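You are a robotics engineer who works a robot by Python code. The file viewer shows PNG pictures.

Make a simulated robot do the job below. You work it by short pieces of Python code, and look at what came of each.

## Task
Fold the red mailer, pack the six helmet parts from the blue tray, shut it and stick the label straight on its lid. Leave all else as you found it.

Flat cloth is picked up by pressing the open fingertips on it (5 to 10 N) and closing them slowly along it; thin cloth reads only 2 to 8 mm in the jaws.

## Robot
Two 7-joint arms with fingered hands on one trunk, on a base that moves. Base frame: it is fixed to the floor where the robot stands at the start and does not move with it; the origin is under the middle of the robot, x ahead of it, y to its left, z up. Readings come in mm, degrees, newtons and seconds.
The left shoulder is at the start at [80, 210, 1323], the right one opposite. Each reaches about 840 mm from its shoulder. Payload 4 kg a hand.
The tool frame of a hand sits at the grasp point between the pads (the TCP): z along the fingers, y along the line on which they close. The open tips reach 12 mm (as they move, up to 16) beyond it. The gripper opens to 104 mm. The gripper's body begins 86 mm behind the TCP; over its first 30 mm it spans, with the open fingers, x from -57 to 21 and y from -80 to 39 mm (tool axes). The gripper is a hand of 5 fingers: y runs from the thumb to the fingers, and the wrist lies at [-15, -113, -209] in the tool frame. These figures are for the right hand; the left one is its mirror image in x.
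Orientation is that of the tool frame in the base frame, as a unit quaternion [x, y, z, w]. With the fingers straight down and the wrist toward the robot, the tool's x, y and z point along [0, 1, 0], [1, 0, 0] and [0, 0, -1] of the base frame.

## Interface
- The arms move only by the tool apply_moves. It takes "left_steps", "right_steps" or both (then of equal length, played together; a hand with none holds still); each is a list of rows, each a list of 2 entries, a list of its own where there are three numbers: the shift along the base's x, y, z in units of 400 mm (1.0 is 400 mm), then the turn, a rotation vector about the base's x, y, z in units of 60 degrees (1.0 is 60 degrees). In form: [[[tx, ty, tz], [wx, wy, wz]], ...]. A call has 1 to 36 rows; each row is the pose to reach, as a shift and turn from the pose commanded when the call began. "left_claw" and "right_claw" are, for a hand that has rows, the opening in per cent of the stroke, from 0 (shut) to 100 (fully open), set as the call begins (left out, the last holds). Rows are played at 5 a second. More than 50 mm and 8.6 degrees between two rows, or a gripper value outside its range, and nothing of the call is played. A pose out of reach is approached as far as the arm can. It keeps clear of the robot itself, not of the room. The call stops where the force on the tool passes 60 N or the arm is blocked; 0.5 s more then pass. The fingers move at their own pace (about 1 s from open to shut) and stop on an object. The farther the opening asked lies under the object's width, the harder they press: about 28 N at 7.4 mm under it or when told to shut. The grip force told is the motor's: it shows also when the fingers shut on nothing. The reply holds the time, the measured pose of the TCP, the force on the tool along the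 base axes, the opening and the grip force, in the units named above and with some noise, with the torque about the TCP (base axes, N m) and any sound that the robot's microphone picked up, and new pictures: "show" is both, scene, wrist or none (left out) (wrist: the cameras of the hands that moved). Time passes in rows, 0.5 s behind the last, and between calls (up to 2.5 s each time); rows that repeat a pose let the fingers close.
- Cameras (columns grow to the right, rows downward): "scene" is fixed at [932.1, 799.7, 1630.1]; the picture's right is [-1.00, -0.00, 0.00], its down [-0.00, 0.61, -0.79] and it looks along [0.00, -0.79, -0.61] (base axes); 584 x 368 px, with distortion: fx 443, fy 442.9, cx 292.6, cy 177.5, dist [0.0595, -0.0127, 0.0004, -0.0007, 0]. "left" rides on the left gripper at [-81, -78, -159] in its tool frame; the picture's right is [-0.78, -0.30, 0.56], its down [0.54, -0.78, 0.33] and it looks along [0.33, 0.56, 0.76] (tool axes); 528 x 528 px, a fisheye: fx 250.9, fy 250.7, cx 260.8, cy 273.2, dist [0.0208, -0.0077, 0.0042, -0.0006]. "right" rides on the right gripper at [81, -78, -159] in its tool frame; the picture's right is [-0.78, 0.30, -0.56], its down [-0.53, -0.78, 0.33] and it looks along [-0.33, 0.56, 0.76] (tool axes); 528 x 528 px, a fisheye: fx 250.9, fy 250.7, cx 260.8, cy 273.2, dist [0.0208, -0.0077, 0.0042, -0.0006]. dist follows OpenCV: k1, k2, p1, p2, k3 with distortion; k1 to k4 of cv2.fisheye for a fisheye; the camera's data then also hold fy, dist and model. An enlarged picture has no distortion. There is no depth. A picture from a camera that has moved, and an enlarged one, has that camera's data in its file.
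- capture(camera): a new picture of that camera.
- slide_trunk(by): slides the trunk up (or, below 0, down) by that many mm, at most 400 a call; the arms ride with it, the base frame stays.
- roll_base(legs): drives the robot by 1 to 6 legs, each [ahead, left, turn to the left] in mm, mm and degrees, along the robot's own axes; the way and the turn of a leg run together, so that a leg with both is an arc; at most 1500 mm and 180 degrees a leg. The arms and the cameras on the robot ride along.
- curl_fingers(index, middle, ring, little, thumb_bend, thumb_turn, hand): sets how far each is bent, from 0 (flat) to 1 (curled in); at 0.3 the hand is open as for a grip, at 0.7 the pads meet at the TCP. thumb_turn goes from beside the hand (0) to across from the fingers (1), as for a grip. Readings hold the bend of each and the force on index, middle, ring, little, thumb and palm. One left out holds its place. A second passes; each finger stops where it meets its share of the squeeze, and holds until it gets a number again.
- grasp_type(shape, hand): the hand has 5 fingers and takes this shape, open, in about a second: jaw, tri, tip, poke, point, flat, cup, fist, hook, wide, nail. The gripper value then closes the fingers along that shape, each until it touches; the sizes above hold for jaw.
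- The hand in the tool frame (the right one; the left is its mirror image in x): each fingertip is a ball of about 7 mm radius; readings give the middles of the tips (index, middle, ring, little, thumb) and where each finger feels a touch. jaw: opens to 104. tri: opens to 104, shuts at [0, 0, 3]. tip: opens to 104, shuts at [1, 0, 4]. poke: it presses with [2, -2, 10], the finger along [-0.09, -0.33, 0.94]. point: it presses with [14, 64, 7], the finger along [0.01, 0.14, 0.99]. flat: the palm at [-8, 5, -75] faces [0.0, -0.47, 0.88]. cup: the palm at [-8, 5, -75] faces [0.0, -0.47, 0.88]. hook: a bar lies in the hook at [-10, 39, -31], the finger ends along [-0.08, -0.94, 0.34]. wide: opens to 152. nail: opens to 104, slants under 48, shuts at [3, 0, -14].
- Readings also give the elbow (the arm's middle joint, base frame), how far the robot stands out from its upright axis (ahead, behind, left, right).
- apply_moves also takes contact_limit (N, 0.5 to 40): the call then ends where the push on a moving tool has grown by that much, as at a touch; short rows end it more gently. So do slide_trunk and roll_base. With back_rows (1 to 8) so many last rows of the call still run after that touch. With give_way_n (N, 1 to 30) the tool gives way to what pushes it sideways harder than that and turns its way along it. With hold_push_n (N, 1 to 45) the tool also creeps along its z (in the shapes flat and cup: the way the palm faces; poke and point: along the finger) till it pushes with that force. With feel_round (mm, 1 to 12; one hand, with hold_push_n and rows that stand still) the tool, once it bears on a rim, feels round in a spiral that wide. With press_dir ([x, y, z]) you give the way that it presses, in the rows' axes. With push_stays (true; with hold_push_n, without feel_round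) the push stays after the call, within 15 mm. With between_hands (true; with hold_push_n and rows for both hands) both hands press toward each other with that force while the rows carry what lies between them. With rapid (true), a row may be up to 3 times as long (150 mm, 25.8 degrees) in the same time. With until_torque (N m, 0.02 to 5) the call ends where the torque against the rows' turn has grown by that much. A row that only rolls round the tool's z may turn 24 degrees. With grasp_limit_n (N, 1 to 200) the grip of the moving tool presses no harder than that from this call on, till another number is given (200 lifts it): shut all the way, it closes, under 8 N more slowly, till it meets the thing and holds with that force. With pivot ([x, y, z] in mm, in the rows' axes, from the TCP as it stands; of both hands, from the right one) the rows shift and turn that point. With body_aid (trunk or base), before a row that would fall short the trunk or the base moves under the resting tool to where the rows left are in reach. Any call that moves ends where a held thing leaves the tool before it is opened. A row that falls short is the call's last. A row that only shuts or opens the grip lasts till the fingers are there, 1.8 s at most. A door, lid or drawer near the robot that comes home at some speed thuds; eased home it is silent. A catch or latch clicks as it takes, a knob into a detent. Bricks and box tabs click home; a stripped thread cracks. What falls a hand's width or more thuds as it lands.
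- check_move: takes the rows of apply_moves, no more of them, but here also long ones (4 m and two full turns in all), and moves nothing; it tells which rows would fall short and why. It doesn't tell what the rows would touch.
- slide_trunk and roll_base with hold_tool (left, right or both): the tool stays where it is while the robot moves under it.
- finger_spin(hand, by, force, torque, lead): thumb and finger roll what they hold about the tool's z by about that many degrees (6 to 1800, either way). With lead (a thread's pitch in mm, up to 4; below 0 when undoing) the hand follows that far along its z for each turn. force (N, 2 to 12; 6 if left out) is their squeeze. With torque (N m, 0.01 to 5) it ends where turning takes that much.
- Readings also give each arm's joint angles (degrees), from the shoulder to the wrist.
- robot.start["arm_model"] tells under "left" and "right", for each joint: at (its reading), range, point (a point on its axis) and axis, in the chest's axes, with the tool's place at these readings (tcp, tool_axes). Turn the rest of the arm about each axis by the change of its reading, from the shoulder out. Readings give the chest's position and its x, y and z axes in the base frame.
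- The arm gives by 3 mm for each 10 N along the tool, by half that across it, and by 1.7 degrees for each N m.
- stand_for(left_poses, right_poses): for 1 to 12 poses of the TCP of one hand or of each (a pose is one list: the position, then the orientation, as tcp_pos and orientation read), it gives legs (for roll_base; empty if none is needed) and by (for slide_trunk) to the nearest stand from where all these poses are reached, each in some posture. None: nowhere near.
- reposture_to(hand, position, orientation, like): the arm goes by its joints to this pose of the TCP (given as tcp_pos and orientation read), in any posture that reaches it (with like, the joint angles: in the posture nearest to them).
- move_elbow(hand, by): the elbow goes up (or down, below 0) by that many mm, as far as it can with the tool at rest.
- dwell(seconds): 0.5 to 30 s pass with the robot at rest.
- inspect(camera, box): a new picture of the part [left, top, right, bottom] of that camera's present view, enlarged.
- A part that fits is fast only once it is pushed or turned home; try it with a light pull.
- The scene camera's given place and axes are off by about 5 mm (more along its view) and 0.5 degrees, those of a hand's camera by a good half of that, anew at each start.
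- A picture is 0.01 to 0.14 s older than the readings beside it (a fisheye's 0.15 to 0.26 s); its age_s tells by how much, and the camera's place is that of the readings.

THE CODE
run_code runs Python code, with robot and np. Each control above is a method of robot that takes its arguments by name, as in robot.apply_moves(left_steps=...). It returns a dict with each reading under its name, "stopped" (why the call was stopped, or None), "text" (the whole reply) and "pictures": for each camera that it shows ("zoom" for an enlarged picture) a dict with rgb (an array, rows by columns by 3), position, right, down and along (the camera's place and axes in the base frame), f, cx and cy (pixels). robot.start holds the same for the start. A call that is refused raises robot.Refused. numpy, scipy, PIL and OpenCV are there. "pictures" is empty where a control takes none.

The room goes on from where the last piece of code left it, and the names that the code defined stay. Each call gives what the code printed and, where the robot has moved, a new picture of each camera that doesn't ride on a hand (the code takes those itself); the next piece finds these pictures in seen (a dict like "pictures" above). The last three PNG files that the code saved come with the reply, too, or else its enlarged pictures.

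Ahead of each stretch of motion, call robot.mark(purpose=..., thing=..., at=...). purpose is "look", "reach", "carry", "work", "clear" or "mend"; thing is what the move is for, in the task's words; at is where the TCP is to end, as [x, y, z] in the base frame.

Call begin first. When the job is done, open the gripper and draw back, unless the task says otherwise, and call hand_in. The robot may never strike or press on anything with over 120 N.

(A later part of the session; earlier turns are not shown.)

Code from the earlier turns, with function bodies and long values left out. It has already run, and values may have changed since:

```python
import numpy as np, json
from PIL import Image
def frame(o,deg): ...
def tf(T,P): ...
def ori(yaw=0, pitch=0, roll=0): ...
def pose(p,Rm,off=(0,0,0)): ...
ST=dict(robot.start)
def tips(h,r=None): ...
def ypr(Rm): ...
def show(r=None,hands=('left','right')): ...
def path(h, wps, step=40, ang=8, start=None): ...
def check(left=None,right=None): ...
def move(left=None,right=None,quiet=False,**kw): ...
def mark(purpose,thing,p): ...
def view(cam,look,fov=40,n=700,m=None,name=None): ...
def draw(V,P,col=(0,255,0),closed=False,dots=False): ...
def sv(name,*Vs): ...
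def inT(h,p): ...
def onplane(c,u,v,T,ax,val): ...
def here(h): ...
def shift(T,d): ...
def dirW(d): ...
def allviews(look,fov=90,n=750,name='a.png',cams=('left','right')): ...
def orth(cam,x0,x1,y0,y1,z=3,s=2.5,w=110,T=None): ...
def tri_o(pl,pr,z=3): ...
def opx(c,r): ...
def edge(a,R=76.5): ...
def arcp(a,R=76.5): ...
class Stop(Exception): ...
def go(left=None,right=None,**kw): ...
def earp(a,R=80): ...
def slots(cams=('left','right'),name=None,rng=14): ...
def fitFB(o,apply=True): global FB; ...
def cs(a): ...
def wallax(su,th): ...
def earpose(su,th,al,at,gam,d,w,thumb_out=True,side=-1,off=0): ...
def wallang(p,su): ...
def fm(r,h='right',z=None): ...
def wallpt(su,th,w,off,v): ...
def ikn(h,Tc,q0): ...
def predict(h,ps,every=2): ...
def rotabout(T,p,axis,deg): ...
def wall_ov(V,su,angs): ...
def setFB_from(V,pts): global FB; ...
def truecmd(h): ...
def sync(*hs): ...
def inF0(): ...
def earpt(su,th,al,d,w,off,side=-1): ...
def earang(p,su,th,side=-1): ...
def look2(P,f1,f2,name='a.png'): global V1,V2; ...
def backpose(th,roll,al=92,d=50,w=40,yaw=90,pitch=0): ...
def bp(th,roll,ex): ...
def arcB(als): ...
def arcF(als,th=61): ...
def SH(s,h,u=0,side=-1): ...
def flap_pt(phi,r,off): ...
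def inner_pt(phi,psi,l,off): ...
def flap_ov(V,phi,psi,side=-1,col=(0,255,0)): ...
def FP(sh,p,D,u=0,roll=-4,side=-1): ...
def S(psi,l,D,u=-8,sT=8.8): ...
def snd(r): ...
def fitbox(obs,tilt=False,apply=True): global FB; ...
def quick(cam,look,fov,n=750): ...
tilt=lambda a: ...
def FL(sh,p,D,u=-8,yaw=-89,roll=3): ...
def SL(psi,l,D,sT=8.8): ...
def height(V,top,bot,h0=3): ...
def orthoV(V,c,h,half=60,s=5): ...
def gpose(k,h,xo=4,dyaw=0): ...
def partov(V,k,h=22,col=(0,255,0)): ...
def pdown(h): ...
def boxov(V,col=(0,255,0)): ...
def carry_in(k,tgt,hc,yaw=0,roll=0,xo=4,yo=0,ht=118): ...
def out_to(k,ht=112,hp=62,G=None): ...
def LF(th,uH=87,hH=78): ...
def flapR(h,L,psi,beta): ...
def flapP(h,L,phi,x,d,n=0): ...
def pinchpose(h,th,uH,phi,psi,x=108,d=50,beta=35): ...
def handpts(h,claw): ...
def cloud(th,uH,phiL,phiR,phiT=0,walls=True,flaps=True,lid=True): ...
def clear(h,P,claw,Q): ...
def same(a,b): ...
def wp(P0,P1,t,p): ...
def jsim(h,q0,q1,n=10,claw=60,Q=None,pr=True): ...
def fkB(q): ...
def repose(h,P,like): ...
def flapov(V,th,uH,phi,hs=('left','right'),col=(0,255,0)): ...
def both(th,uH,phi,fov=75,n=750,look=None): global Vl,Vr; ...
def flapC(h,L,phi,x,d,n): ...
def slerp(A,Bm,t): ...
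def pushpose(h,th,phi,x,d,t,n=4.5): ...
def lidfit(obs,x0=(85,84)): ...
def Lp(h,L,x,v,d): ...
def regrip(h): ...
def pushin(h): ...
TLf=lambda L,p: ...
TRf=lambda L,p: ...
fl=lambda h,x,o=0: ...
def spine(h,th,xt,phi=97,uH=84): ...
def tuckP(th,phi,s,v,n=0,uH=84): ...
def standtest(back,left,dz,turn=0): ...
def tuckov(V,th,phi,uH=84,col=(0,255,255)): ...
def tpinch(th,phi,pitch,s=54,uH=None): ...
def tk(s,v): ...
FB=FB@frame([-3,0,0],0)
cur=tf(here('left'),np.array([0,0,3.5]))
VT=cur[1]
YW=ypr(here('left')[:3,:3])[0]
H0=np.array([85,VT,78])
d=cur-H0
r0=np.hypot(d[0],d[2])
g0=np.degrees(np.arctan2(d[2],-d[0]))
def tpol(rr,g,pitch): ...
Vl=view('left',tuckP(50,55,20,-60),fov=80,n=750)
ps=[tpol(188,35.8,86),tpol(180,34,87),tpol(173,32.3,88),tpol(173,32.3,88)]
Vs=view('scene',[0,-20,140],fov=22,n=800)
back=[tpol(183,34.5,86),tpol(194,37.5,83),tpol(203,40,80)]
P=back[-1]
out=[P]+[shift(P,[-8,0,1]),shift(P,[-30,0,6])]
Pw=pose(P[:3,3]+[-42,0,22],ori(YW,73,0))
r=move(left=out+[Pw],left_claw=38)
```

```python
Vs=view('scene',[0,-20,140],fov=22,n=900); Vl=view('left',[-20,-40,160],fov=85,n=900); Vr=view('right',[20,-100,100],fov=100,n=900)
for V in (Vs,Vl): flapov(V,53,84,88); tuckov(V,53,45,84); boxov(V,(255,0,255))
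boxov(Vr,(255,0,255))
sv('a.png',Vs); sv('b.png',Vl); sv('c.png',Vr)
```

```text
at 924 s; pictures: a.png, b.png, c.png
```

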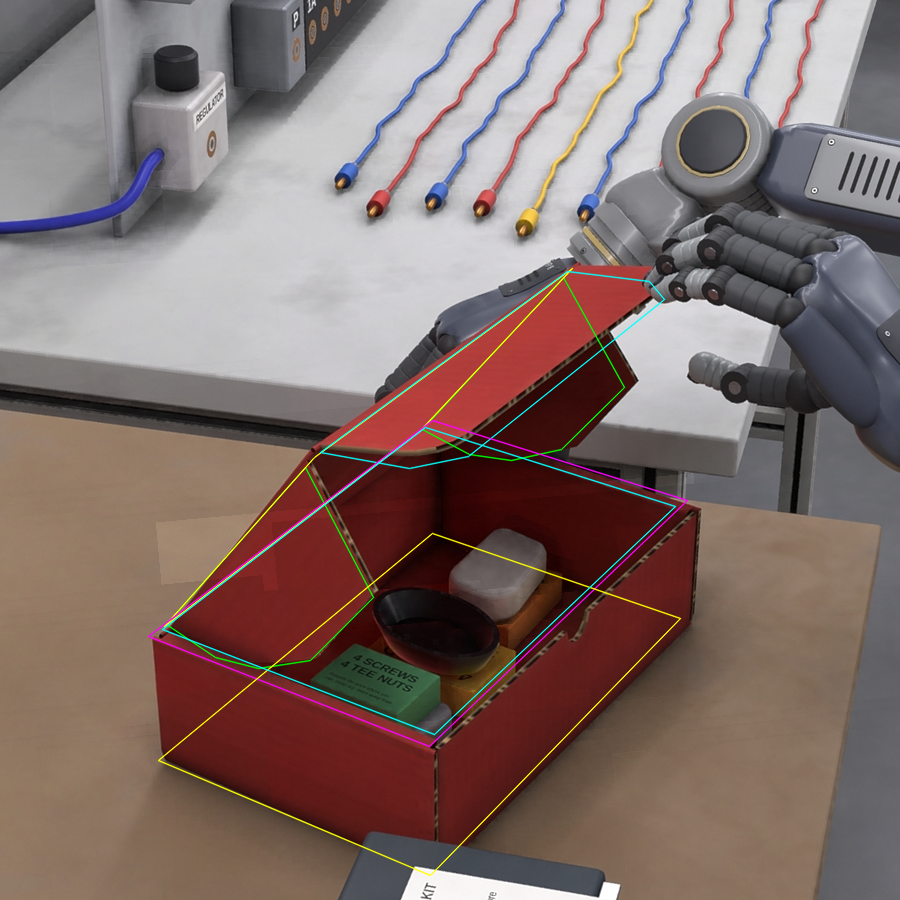

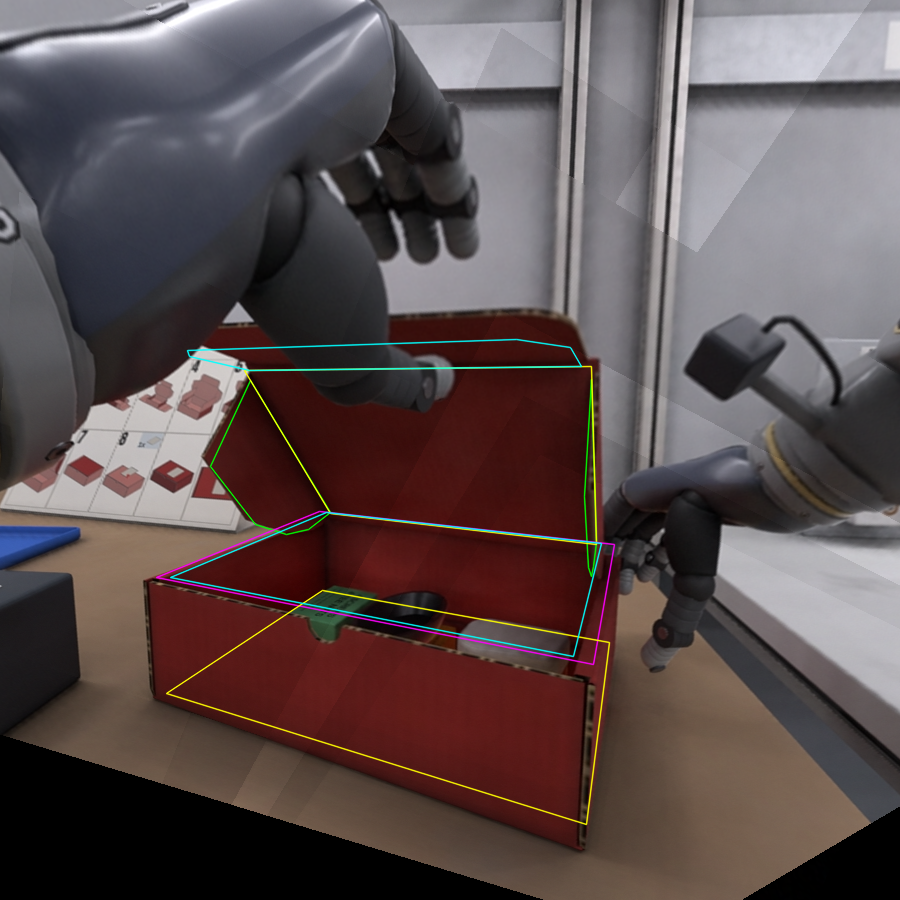

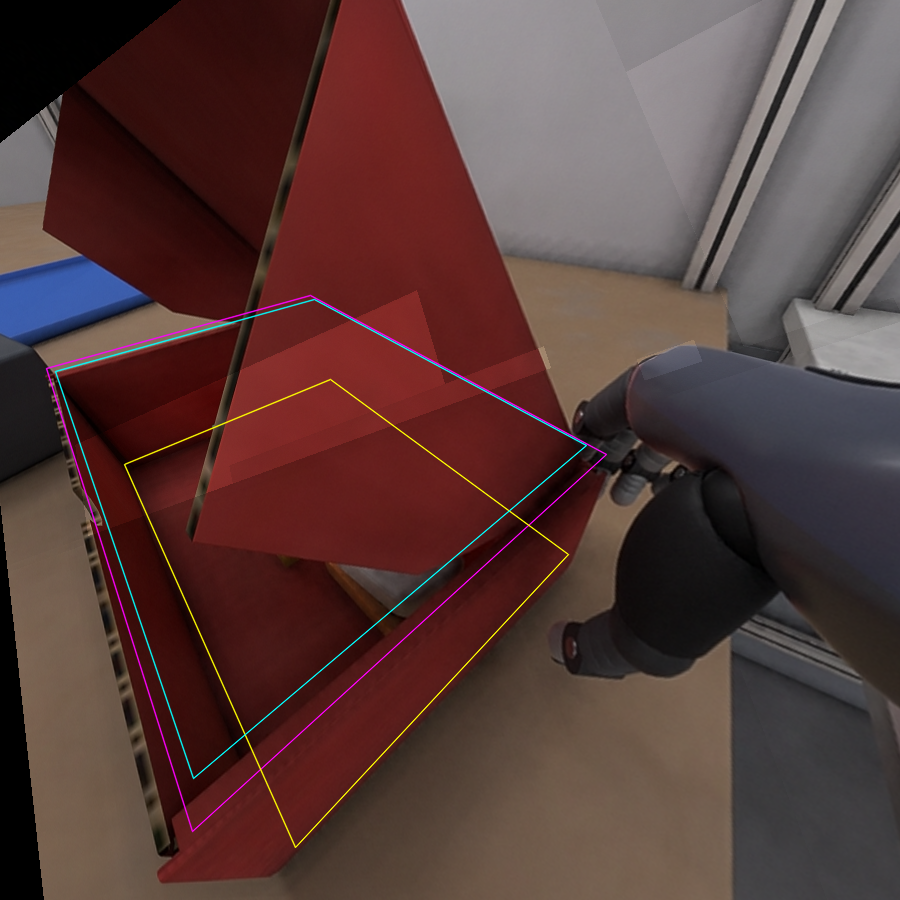

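```python
fitbox([(Vl,(-85.5,132.5,0),(154,697)),(Vl,(-85.5,-132.5,0),(583,851)),(Vl,(-88.5,-132.5,79),(589,681)),(Vl,(-88.5,132.5,79),(146,581)),(Vr,(-85.5,-132.5,0),(274,877)),(Vr,(84,-132.5,0),(570,563)),(Vs,(87,132.5,0),(161,762)),(Vs,(-82.5,-132.5,0),(695,622))])
o3=lambda f:(lambda L,p:f(L,p)+[3,0,0])
x=lidfit([(Vs,o3(TLf),(314,450)),(Vs,fl('left',132.5,3),(378,594)),(Vs,fl('right',132.5,3),(637,380)),(Vl,TRf,(598,359)),(Vl,fl('left',132.5),(203,458)),(Vl,tk(69,-92),(527,310)),(Vs,o3(tk(69,92)),(462,441)),(Vr,fl('right',132.5),(192,539)),(Vr,fl('left',132.5),(43,229))],(54,84,88,88,38))
for V in (Vs,Vl): V.pop('ov',None); flapov(V,x[0],x[1],88); tuckov(V,x[0],x[4],x[1]); boxov(V,(255,0,255))
sv('a.png',Vl); print(tips('right').round(0)); print(ST['left_fingertips'])
print('front top edge',onplane(Vl,400,635,FB,2,79).round(1),onplane(Vr,135,735,FB,2,79).round(1))
```

```text
fit [-7.5 -1.7 -0.9] res [ 3.7  0.9  1.1 -4.9  1.1 -0.5 -1.9  0.9 -2.7 -0.3 -4.3  2.8  2.5 -1.5 -2.4 -0.6]
[54.3 85.4 86.6 83.9 40.1] [-1.2  0.5 -2.9 -1.2 -1.5 -0.5 -1.7  1.3  1.8  2.8 -7.9  2.5  2.2 -3.8  1.  -0.1 -2.7 -0.6  0.1]
[[  94. -110.   50.]
 [ 104. -124.   45.]
 [ 116. -137.   45.]
 [ 125. -150.   53.]
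 [  36. -159.   32.]]
[[-5.8, 26.8, 3.9], [11.3, 26.5, 4.0], [27.2, 26.1, 0.2], [43.0, 29.0, -12.6], [0.3, -28.5, 3.3]]
front top edge [-85.9 -42.6  79. ] [ -81. -105.   79.]
at 924 s; pictures: a.png
```

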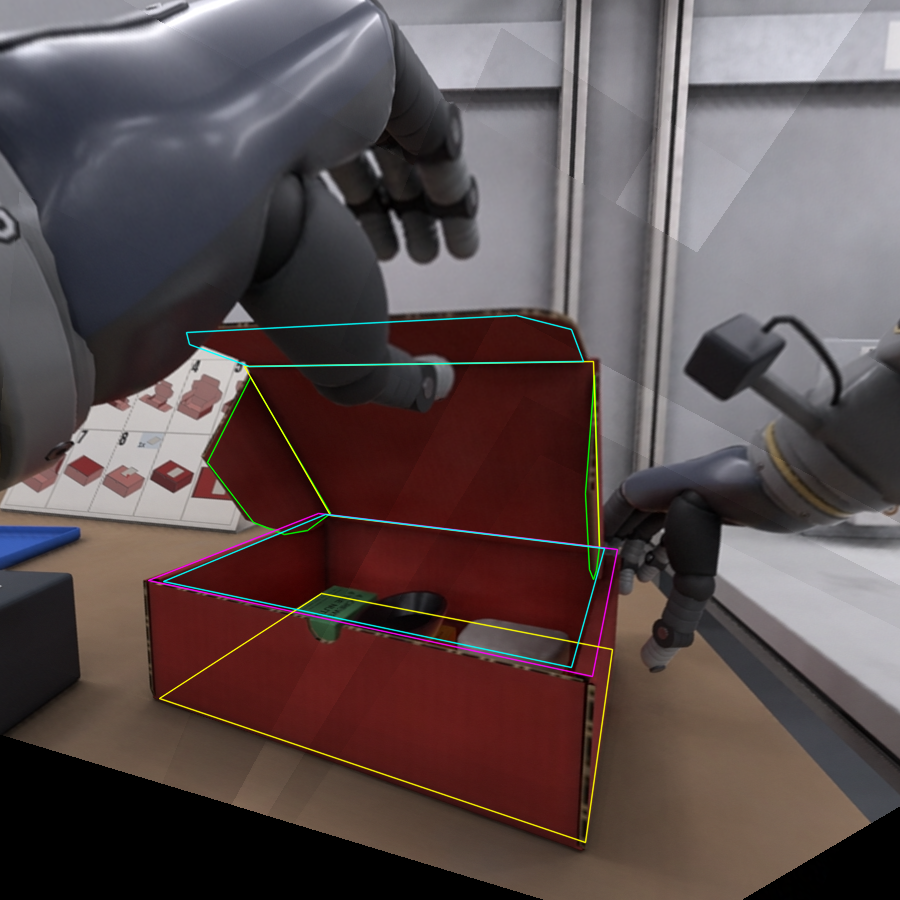

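```python
T38=np.array([0.3,-28,3.0]); I38=np.array([-5.8,26.8,3.9]); VT=-65
def tth(th,phi,s,n,pitch,uH=85): return pose(tuckP(th,phi,s,VT,n=n,uH=uH),ori(0,pitch,0),T38)
app=path('left',[pose([-108,VT,240],ori(0,57,0),T38),pose([-84,VT,257],ori(0,41,0),T38),tth(54.3,39,53,17,32)],ang=8.4)
push=[tth(54,43,53,8,30),tth(53,54,52,7,30,86),tth(51,66,50,6,30,87),tth(49,78,48,5,31,88),tth(46.5,89,46,5,32,88),tth(44,98,44,5,33,88),tth(42,103,43,5,34,88)]
Qq=cloud(54.3,85,87,85,39); print([clear('left',P,38,Qq) for P in app])
predict('left',app+push,3); r=check(left=app+push); assert 'every row is in reach' in r['text']
mark('reach','tuck flap of the lid',app[-1]); r=go(left=app)
mark('work','tuck flap of the lid',push[-1]); r=go(left=push); show(r,['right']); print(r.get('left_touch'),r.get('right_touch')); print(tips('left').round(0))
Vs=view('scene',[0,-20,120],fov=21,n=900); Vl=view('left',[-50,-60,130],fov=85,n=800)
for V in (Vs,Vl): flapov(V,42,88,88); tuckov(V,42,103,88); boxov(V,(255,0,255))
sv('a.png',Vs); sv('b.png',Vl)
```

```text
[(27.0, 24, 179.0), (26.0, 24, 229.0), (20.0, 24, 243.0), (22.0, 24, 251.0), (15.0, 24, 243.0), (11.0, 24, 236.0)]
2 [-75.  22.  23.  98. -65. -49.  46.] elbow [-514.  105.  163.] wrist [-312.  -50.  323.] 0.0
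5 [-68.  38.  27.  89. -47. -59.  25.] elbow [-465.   47.  200.] wrist [-242.  -50.  376.] 0.0
8 [-69.  33.  28.  88. -47. -56.  29.] elbow [-479.   63.  187.] wrist [-246.  -50.  339.] 0.0
11 [-70.  28.  28.  84. -52. -48.  38.] elbow [-492.   81.  175.] wrist [-247.  -50.  291.] 0.0
12 [-70.  27.  28.  83. -53. -47.  41.] elbow [-494.   85.  173.] wrist [-249.  -50.  281.] 0.0
every row is in reach
left fingertips at the last pose, as now bent (base frame): [[694.0, -258.0, 1061.0], [705.0, -246.0, 1061.0], [715.0, -233.0, 1064.0], [722.0, -217.0, 1075.0], [665.0, -222.0, 1030.0]]
!! off left 4.2 1.1
t 926.0 stopped: None []
  left tcp [-33.9 -65.8 255. ] ypr [ 0.6 32.7  0.6] F [ 0.2 -0.4  0.2] gap 40.0 grip 0.0 ff [0.0, 0.0, 0.0, 0.1, 0.1, 0.0] q [-68.7, 37.4, 27.3, 89.2, -48.8, -57.9, 26.0]
t 927.9 stopped: None []
  left tcp [-40.6 -65.7 170.6] ypr [ 0.4 34.3  0.5] F [-8.1  1.2  4.1] gap 41.6 grip 0.1 ff [0.1, 0.1, 0.0, 0.1, 8.5, 0.0] q [-69.9, 26.6, 27.3, 84.0, -54.6, -47.7, 41.9]
t 927.9 stopped: None []
  right tcp [  68.5 -139.    45.3] ypr [37.8 12.3 14.8] F [ 5.  -0.9 -0.5] gap 64.9 grip 0.1 ff [5.7, 0.0, 0.0, 0.1, 0.0, 0.0] q [34.5, 38.8, -32.9, 55.1, 62.6, -57.9, -41.9]
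[None, None, None, None, [-0.8, -32.9, 10.7]] [[9.2, 36.6, 3.7], None, None, None, None]
[[-16. -71. 182.]
 [-17. -54. 182.]
 [-19. -38. 185.]
 [-24. -23. 198.]
 [-64. -64. 151.]]
at 928 s; pictures: scene, a.png, b.png
```

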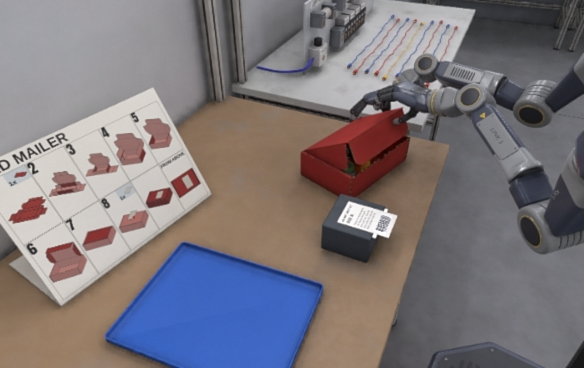

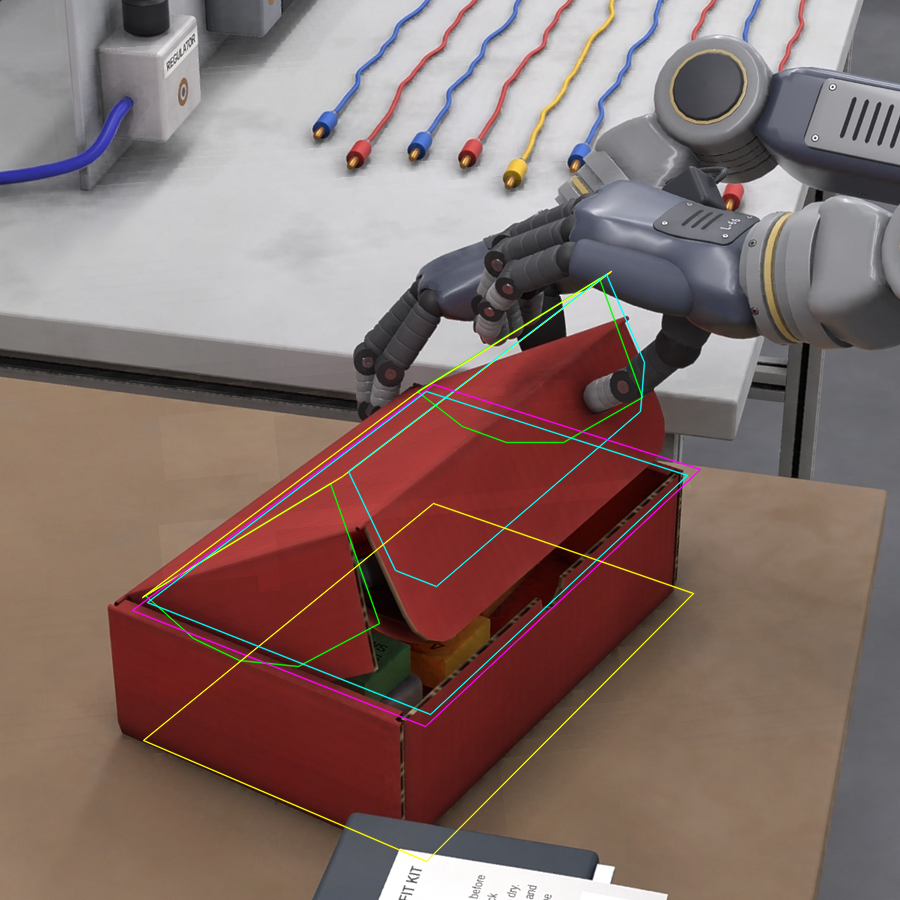

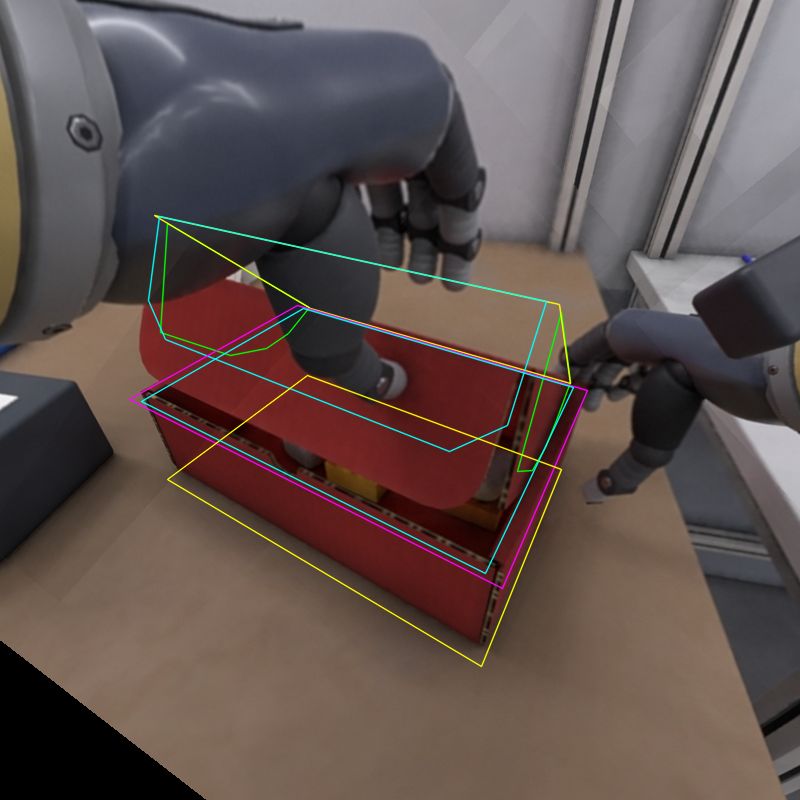

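```python
Vr=view('right',[-40,-100,90],fov=100,n=900)
fitbox([(Vl,(-85.5,132.5,0),(178,470)),(Vl,(-85.5,-132.5,0),(484,647)),(Vl,(-88,-132.5,79),(497,566)),(Vl,(-88,132.5,79),(141,391)),(Vs,(87,132.5,0),(120,732)),(Vs,(-82.5,-132.5,0),(678,586)),(Vs,(-85,132.5,79),(402,719))])
x=lidfit([(Vs,o3(TLf),(358,526)),(Vs,o3(TRf),(627,319)),(Vs,fl('left',132.5,3),(375,671)),(Vl,TRf,(527,371)),(Vl,fl('right',132.5),(506,508)),(Vl,tk(69,-92),(432,503)),(Vs,o3(tk(69,92)),(455,636))],(30,88,88,88,88))
for V in (Vs,Vl,Vr): V.pop('ov',None); flapov(V,x[0],x[1],88); tuckov(V,x[0],x[4],x[1]); boxov(V,(255,0,255))
sv('a.png',Vl); sv('b.png',Vs); Image.fromarray(Vr['rgb']).save('c.png')
iL=np.linalg.inv(LF(x[0],x[1])); print(tf(iL,tips('left')).round(0),tips('right').round(0)); print('tip',tuckP(x[0],x[4],69,0,uH=x[1]).round(1))
```

```text
fit [10.4  1.4 -0.5] res [-0.6 -1.6 -0.2  0.8  2.6  3.6 -1.4  0.  -0.2 -0.6 -3.7  1.  -0.9  0.4]
[31.8 81.4 88.5 87.  95.4] [-0.5  1.7  0.7 -1.  -1.  -1.2  2.7  1.1 -0.5  1.4 -3.9 -0.4 -2.1 -0.8 -1.1]
[[146. -73. -32.]
 [147. -56. -32.]
 [151. -40. -33.]
 [161. -25. -41.]
 [171. -66.  20.]] [[  88. -111.   52.]
 [  96. -126.   47.]
 [ 108. -139.   46.]
 [ 117. -152.   54.]
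 [  28. -161.   34.]]
tip [-88.6   0.  102.7]
at 928 s; pictures: a.png, b.png, c.png
```

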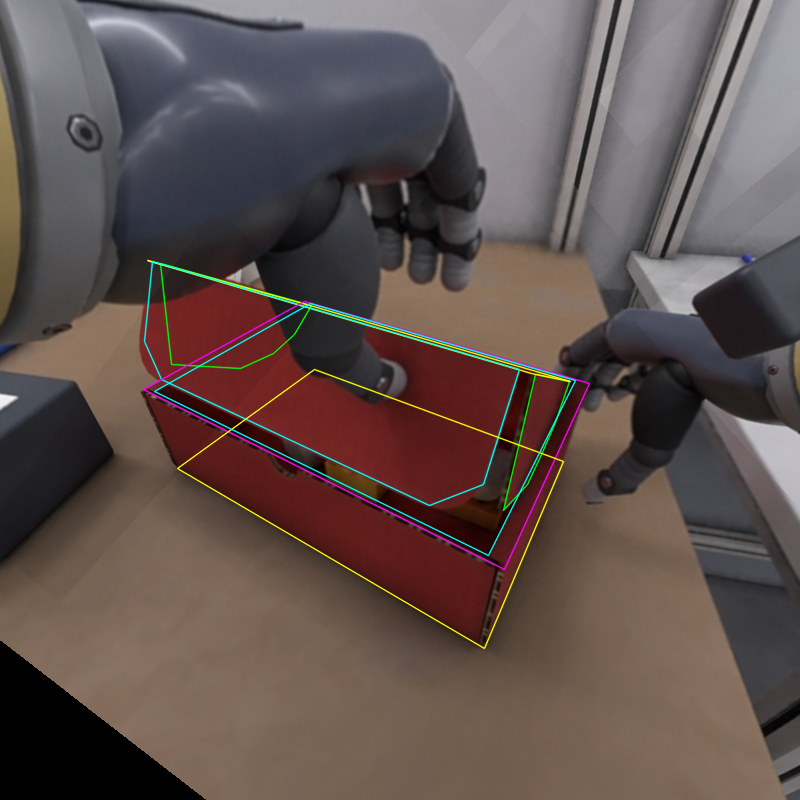

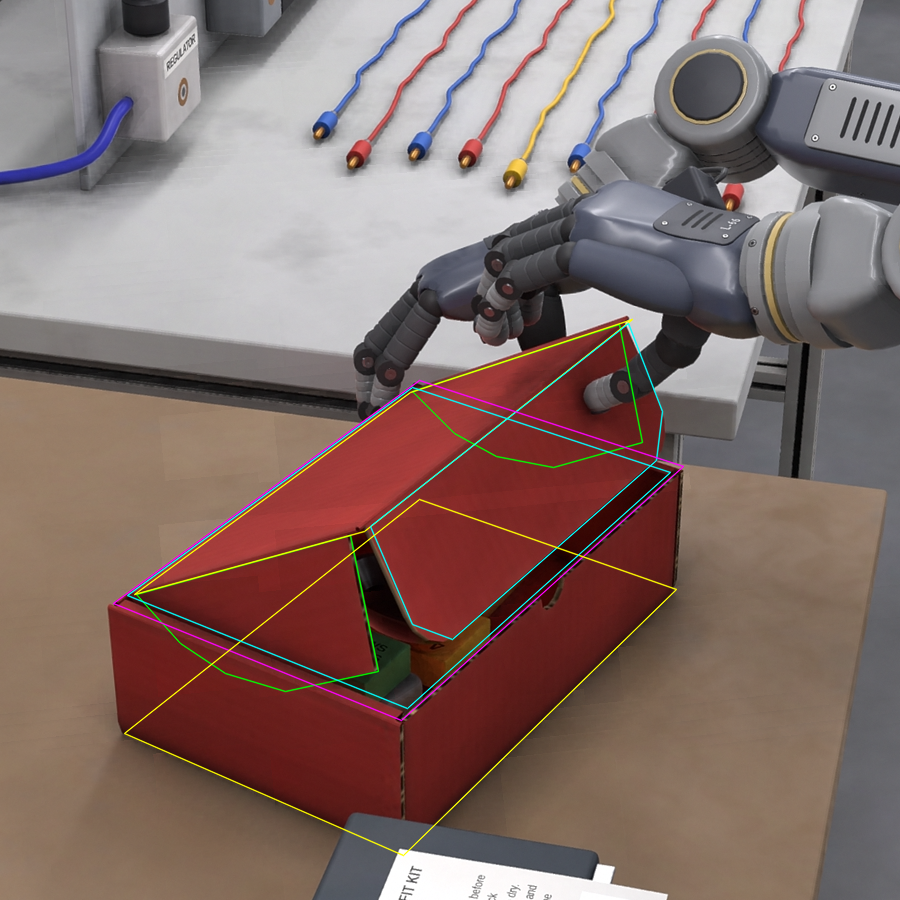

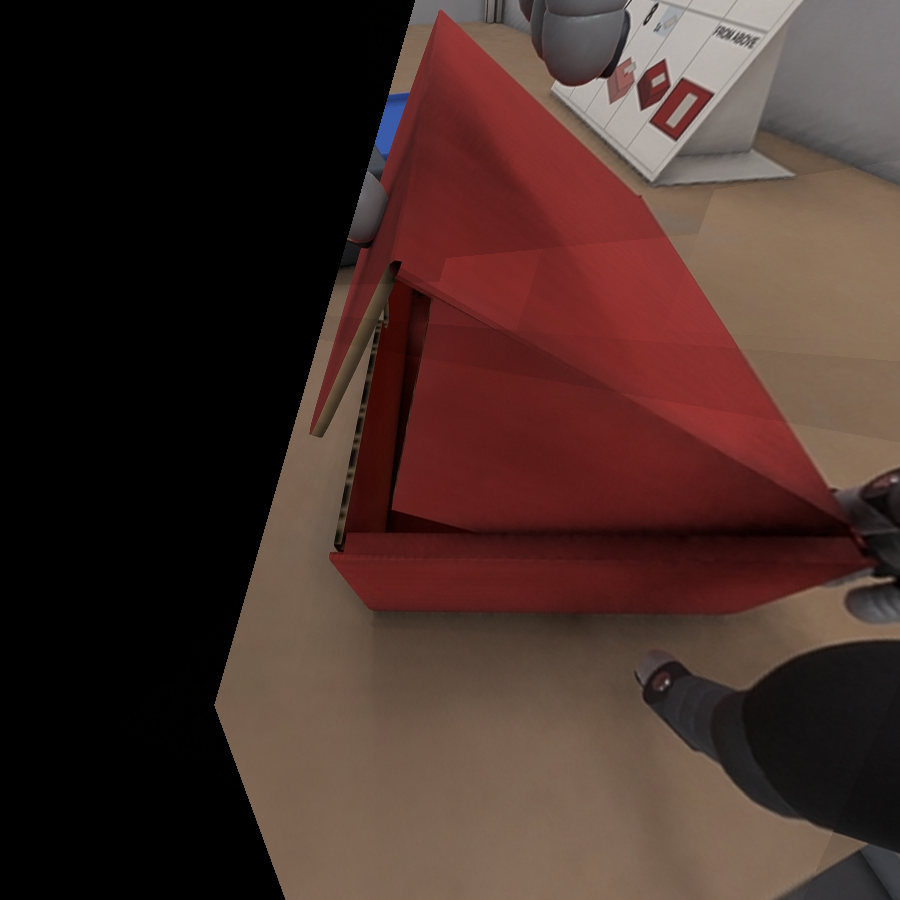

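```python
P=here('left'); g=np.radians(25)
ps=[shift(P,[k*np.cos(g),0,-k*np.sin(g)]) for k in (2.5,5)]
r=go(left=ps+ps[-1:]); show(r,['right']); print(tips('left').round(1)[[0,4]],tips('right').round(0)[0])
def side(n=800):
    global Vr
    Vr=view('right',[-60,-110,100],fov=62,n=n); Vr['rgb']=np.clip((Vr['rgb']/255.)**0.75*255,0,255).astype(np.uint8)
    draw(Vr,np.array([[-83,-115,79],[-83,115,79]]),(0,255,0))
    for u in range(-100,-59,10): draw(Vr,np.array([[u,-105,79],[u,-105,115]]),(255,255,0))
    for hh in range(80,116,10): draw(Vr,np.array([[-100,-105,hh],[-60,-105,hh]]),(255,255,0))
    sv('a.png',Vr)
side()
Vs=view('scene',[-50,60,100],fov=11,n=800); sv('b.png',Vs)
```

```text
t 929.5 stopped: None []
  left tcp [-45.9 -66.8 168.4] ypr [ 1.1 34.4  0.7] F [-10.1   3.3   5.7] gap 38.8 grip 0.1 ff [0.0, 0.0, 0.0, 0.0, 10.3, 0.1] q [-69.4, 27.2, 27.3, 82.7, -55.2, -47.0, 42.3]
t 929.5 stopped: None []
  right tcp [  61.6 -139.5   45.6] ypr [38.  12.3 14.6] F [ 7.6 -0.5 -1.3] gap 63.1 grip 0.1 ff [8.7, 0.0, 0.1, 0.1, 0.1, 0.0] q [34.4, 38.8, -32.9, 55.0, 62.4, -57.6, -41.7]
[[-21.4 -72.3 180.3]
 [-65.2 -67.3 151.5]] [  89. -112.   51.]
at 929 s; pictures: scene, a.png, b.png
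```

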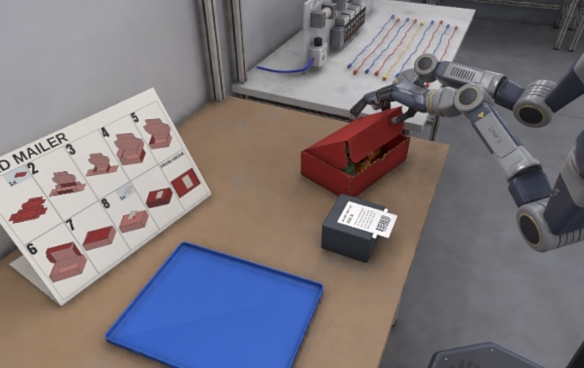

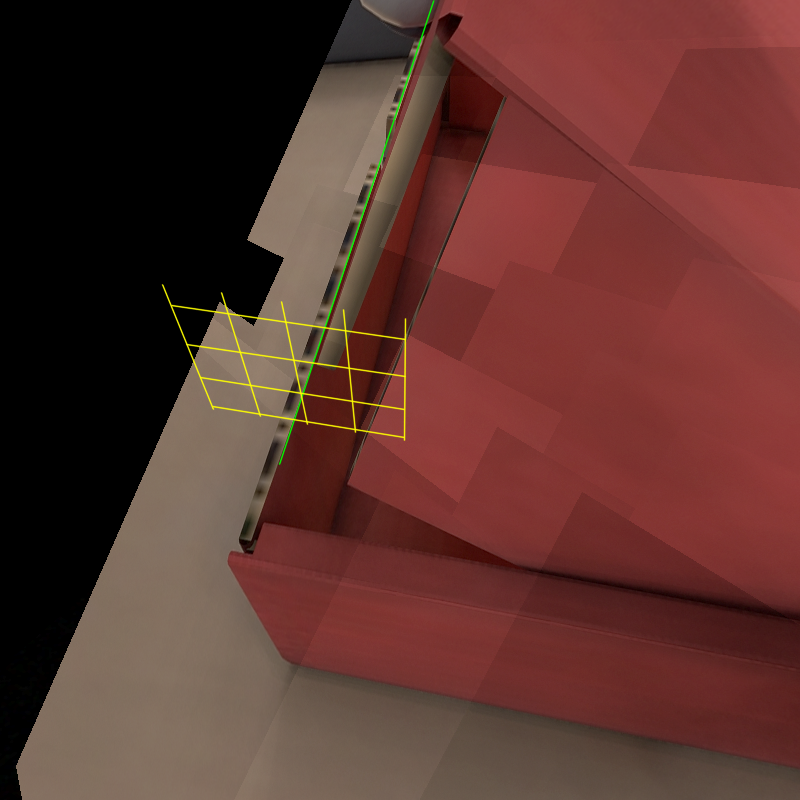

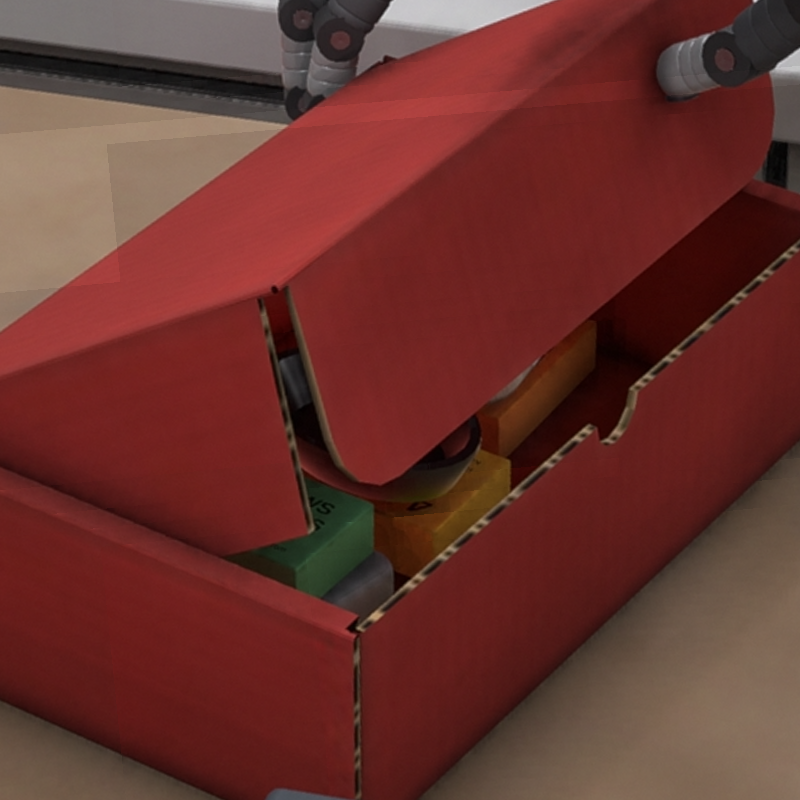

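```python
P=here('left'); HH=np.array([81.4,0,78.]); tc=tf(P,T38); d=tc-HH; rc=np.hypot(d[0],d[2]); gc=np.degrees(np.arctan2(d[2],-d[0])); print(rc,gc)
def tarc(rr,g,R=None): return pose([HH[0]-rr*np.cos(np.radians(g)),tc[1],HH[2]+rr*np.sin(np.radians(g))],P[:3,:3] if R is None else R,T38)
ps=[tarc(rc,gc-2.5),tarc(rc+.3,gc-5.5),tarc(rc+.6,gc-8.5),tarc(rc+1,gc-11)]
mark('work','lid of the mailer',ps[-1])
r=move(left=ps,contact_limit=8); show(r,['right']); print(r.get('left_touch'),tips('left').round(1)[[0,4]],tips('right').round(0)[0])
side(); Vs=view('scene',[-50,30,90],fov=15,n=800); sv('b.png',Vs)
```

```text
162.72640217125715 26.433750415071746
t 931.2 stopped: None []
  left tcp [-56.5 -66.6 140.8] ypr [ 1.  34.4  0.6] F [-7.2  1.9  3.8] gap 40.3 grip 0.0 ff [0.1, 0.1, 0.0, 0.1, 7.9, 0.1] q [-70.5, 23.4, 27.0, 81.8, -57.9, -45.3, 48.4]
t 931.2 stopped: None []
  right tcp [  61.  -138.7   45.9] ypr [38.1 12.3 14.6] F [ 7.5 -0.7 -0.9] gap 62.6 grip 0.1 ff [7.9, 0.0, 0.1, 0.1, 0.1, 0.0] q [34.5, 38.8, -32.9, 55.2, 62.5, -57.6, -41.7]
[None, None, None, None, [-1.1, -24.9, 5.4]] [[-32.1 -72.1 152.6]
 [-78.  -67.5 122.7]] [  88. -112.   52.]
at 931 s; pictures: scene, a.png, b.png
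```

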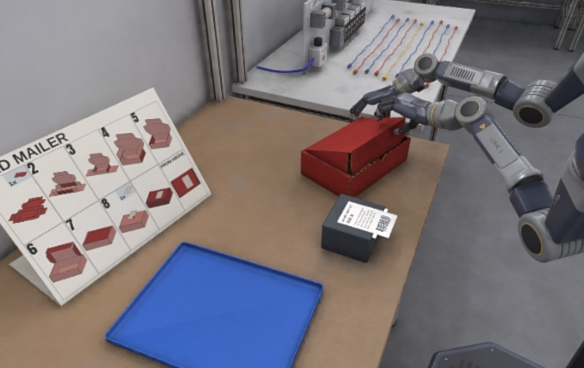

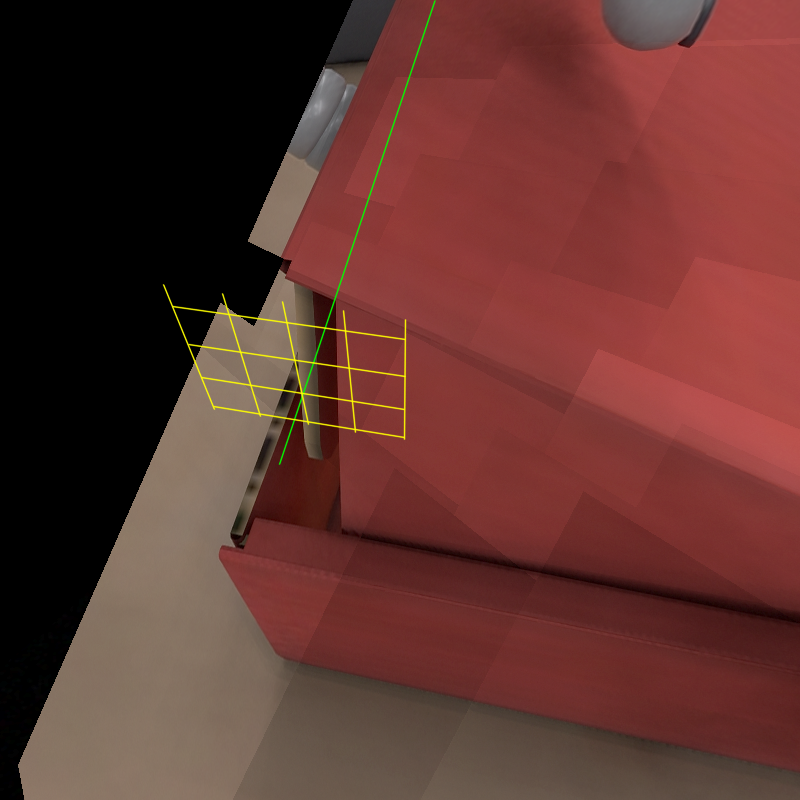

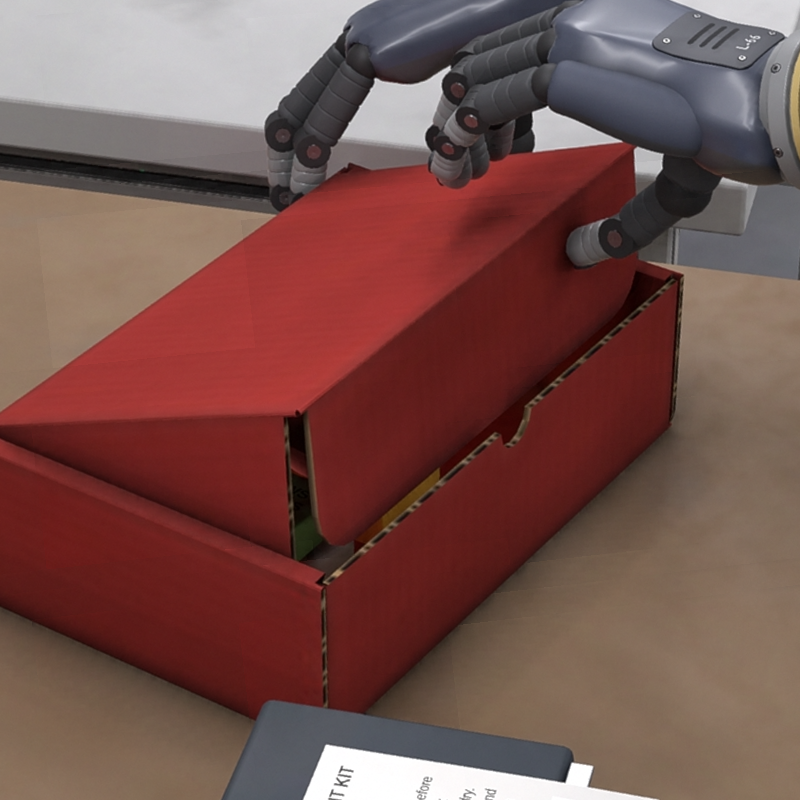

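```python
Y0=ypr(P[:3,:3])[0]
ps=[tarc(rc+2,gc-13.5,ori(Y0,28,0)),tarc(rc+3.5,gc-16,ori(Y0,22,0)),tarc(rc+5,gc-18,ori(Y0,16,0))]
r=go(left=ps); show(r,['right']); print(r.get('left_touch'),tips('left').round(1)[[0,4]])
Rp=ori(Y0,15,0); i0=tf(ps[-1],I38); print(i0.round(1))
ps2=[pose(i0+[-9,0,0],Rp,I38),pose(i0+[-20,3,-2],Rp,I38),pose([-58,-62,106],Rp,I38),pose([-64,-58,97],Rp,I38)]
r=move(left=ps2); show(r,['right']); print(r.get('left_touch'),tips('left').round(1))
side(); Vs=view('scene',[-20,10,70],fov=17,n=800); boxov(Vs); sv('b.png',Vs)
```

```text
t 932.3 stopped: None []
  left tcp [-60.7 -68.3 112.2] ypr [ 1.  16.8  1. ] F [-3.4  1.1  1.6] gap 40.0 grip 0.1 ff [0.0, 2.7, 0.0, 0.1, 4.6, 0.1] q [-68.1, 32.2, 31.3, 77.5, -42.7, -57.3, 30.5]
t 932.3 stopped: None []
  right tcp [  60.5 -138.8   45.7] ypr [38.3 12.4 14.6] F [ 6.1 -1.   0.4] gap 62.4 grip 0.0 ff [6.1, 0.0, 0.1, 0.0, 0.1, 0.0] q [34.6, 38.7, -32.9, 55.5, 62.4, -57.9, -41.7]
[None, [9.3, 25.4, 11.7], None, None, [0.2, -24.9, 5.4]] [[-33.8 -73.6 116.1]
 [-87.5 -68.4 100.7]]
[-31.5 -72.6 116.8]
t 933.6 stopped: None []
  left tcp [-89.2 -52.6  92. ] ypr [ 1.1 15.9  0.9] F [1.3 0.1 1.6] gap 38.8 grip 0.0 ff [0.1, 1.8, 0.1, 0.0, 0.0, 0.1] q [-71.0, 25.2, 31.6, 83.6, -40.4, -58.7, 32.3]
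t 933.6 stopped: None []
  right tcp [  58.3 -138.5   44.1] ypr [38.7 12.2 14.7] F [-0.4 -0.3  0. ] gap 62.9 grip 0.0 ff [0.0, 0.0, 0.1, 0.1, 0.1, 0.0] q [34.6, 38.6, -33.0, 55.5, 62.6, -58.3, -42.1]
[None, [6.6, 25.4, 10.8], None, None, None] [[ -62.3  -58.    95.5]
 [ -62.5  -41.5   96.3]
 [ -64.6  -25.1   99.4]
 [ -65.6   -9.5  112.7]
 [-114.2  -52.2   81.2]]
at 934 s; pictures: scene, a.png, b.png
```

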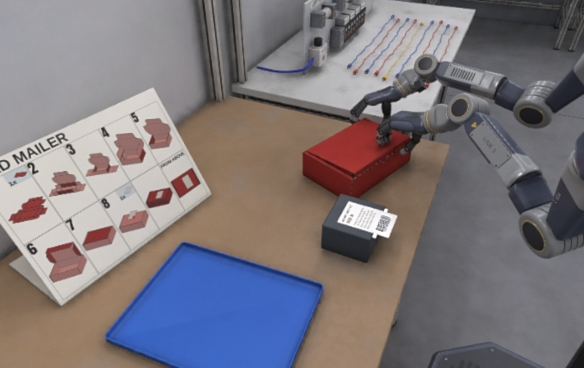

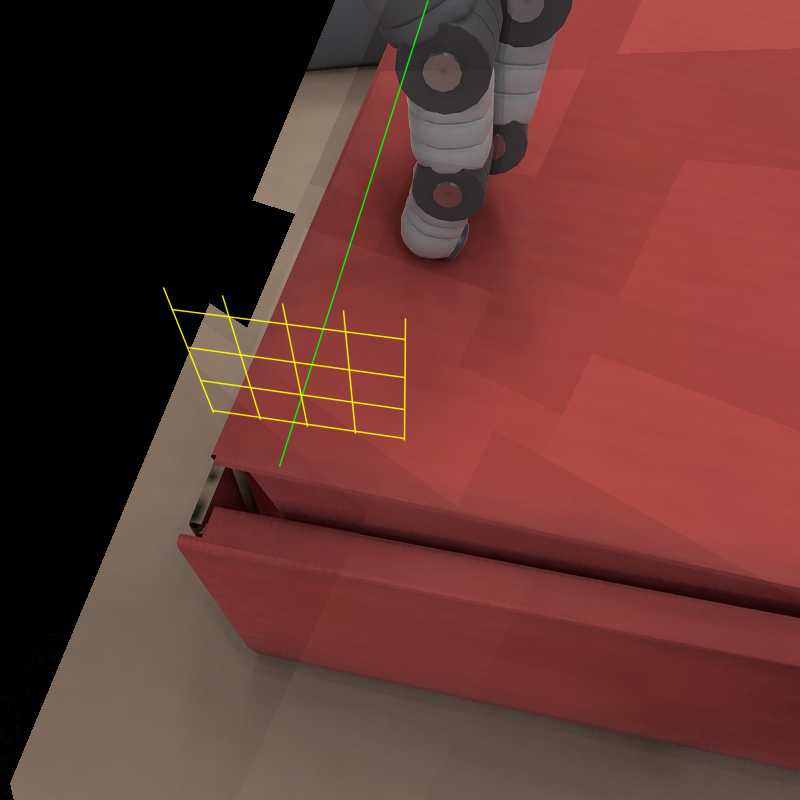

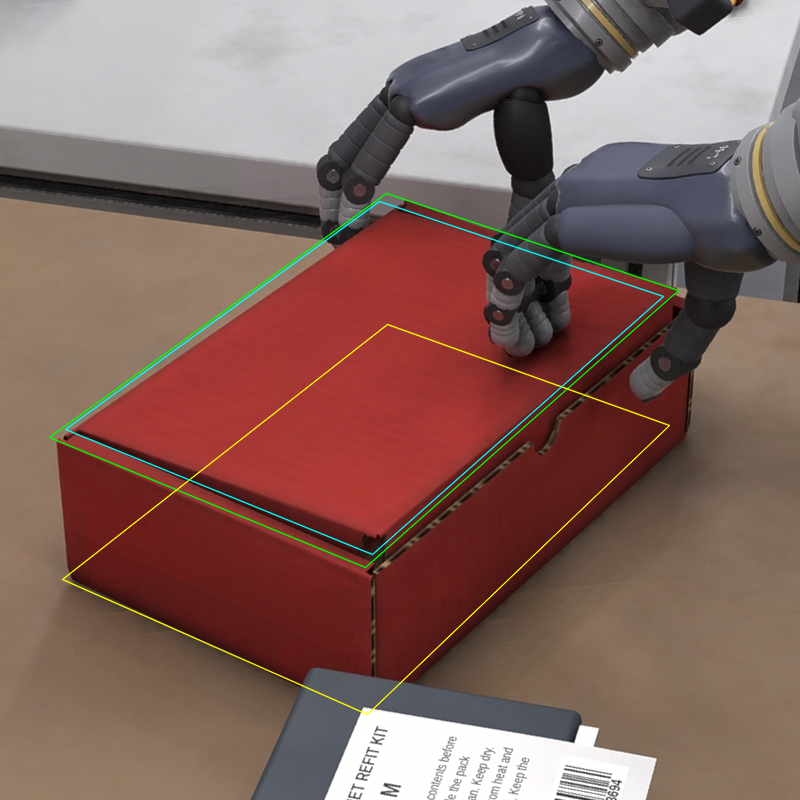

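```python
P=here('left')
ps=[shift(P,[0,0,-k]) for k in (4,8,11,13.5)]
mark('work','lid of the mailer',ps[-1])
r=move(left=ps,contact_limit=6); print(r.get('left_touch'),tips('left').round(1)[:3]); snd(r)
side(); Vs=view('scene',[-20,10,70],fov=17,n=800); sv('b.png',Vs)
```

```text
t 934.7 stopped: None []
  left tcp [-91.3 -53.4  80.1] ypr [ 1.1 15.9  1. ] F [-0.7  0.   2.5] gap 38.9 grip 0.1 ff [0.0, 2.6, 0.1, 0.0, 0.0, 0.0] q [-71.1, 24.4, 31.5, 82.0, -41.1, -57.2, 34.2]
[None, [5.7, 23.6, 11.3], None, None, None] [[-64.3 -58.7  83.6]
 [-66.  -43.   84.4]
 [-66.6 -25.8  87.5]]
SOUND: []
at 935 s; pictures: scene, a.png, b.png
```

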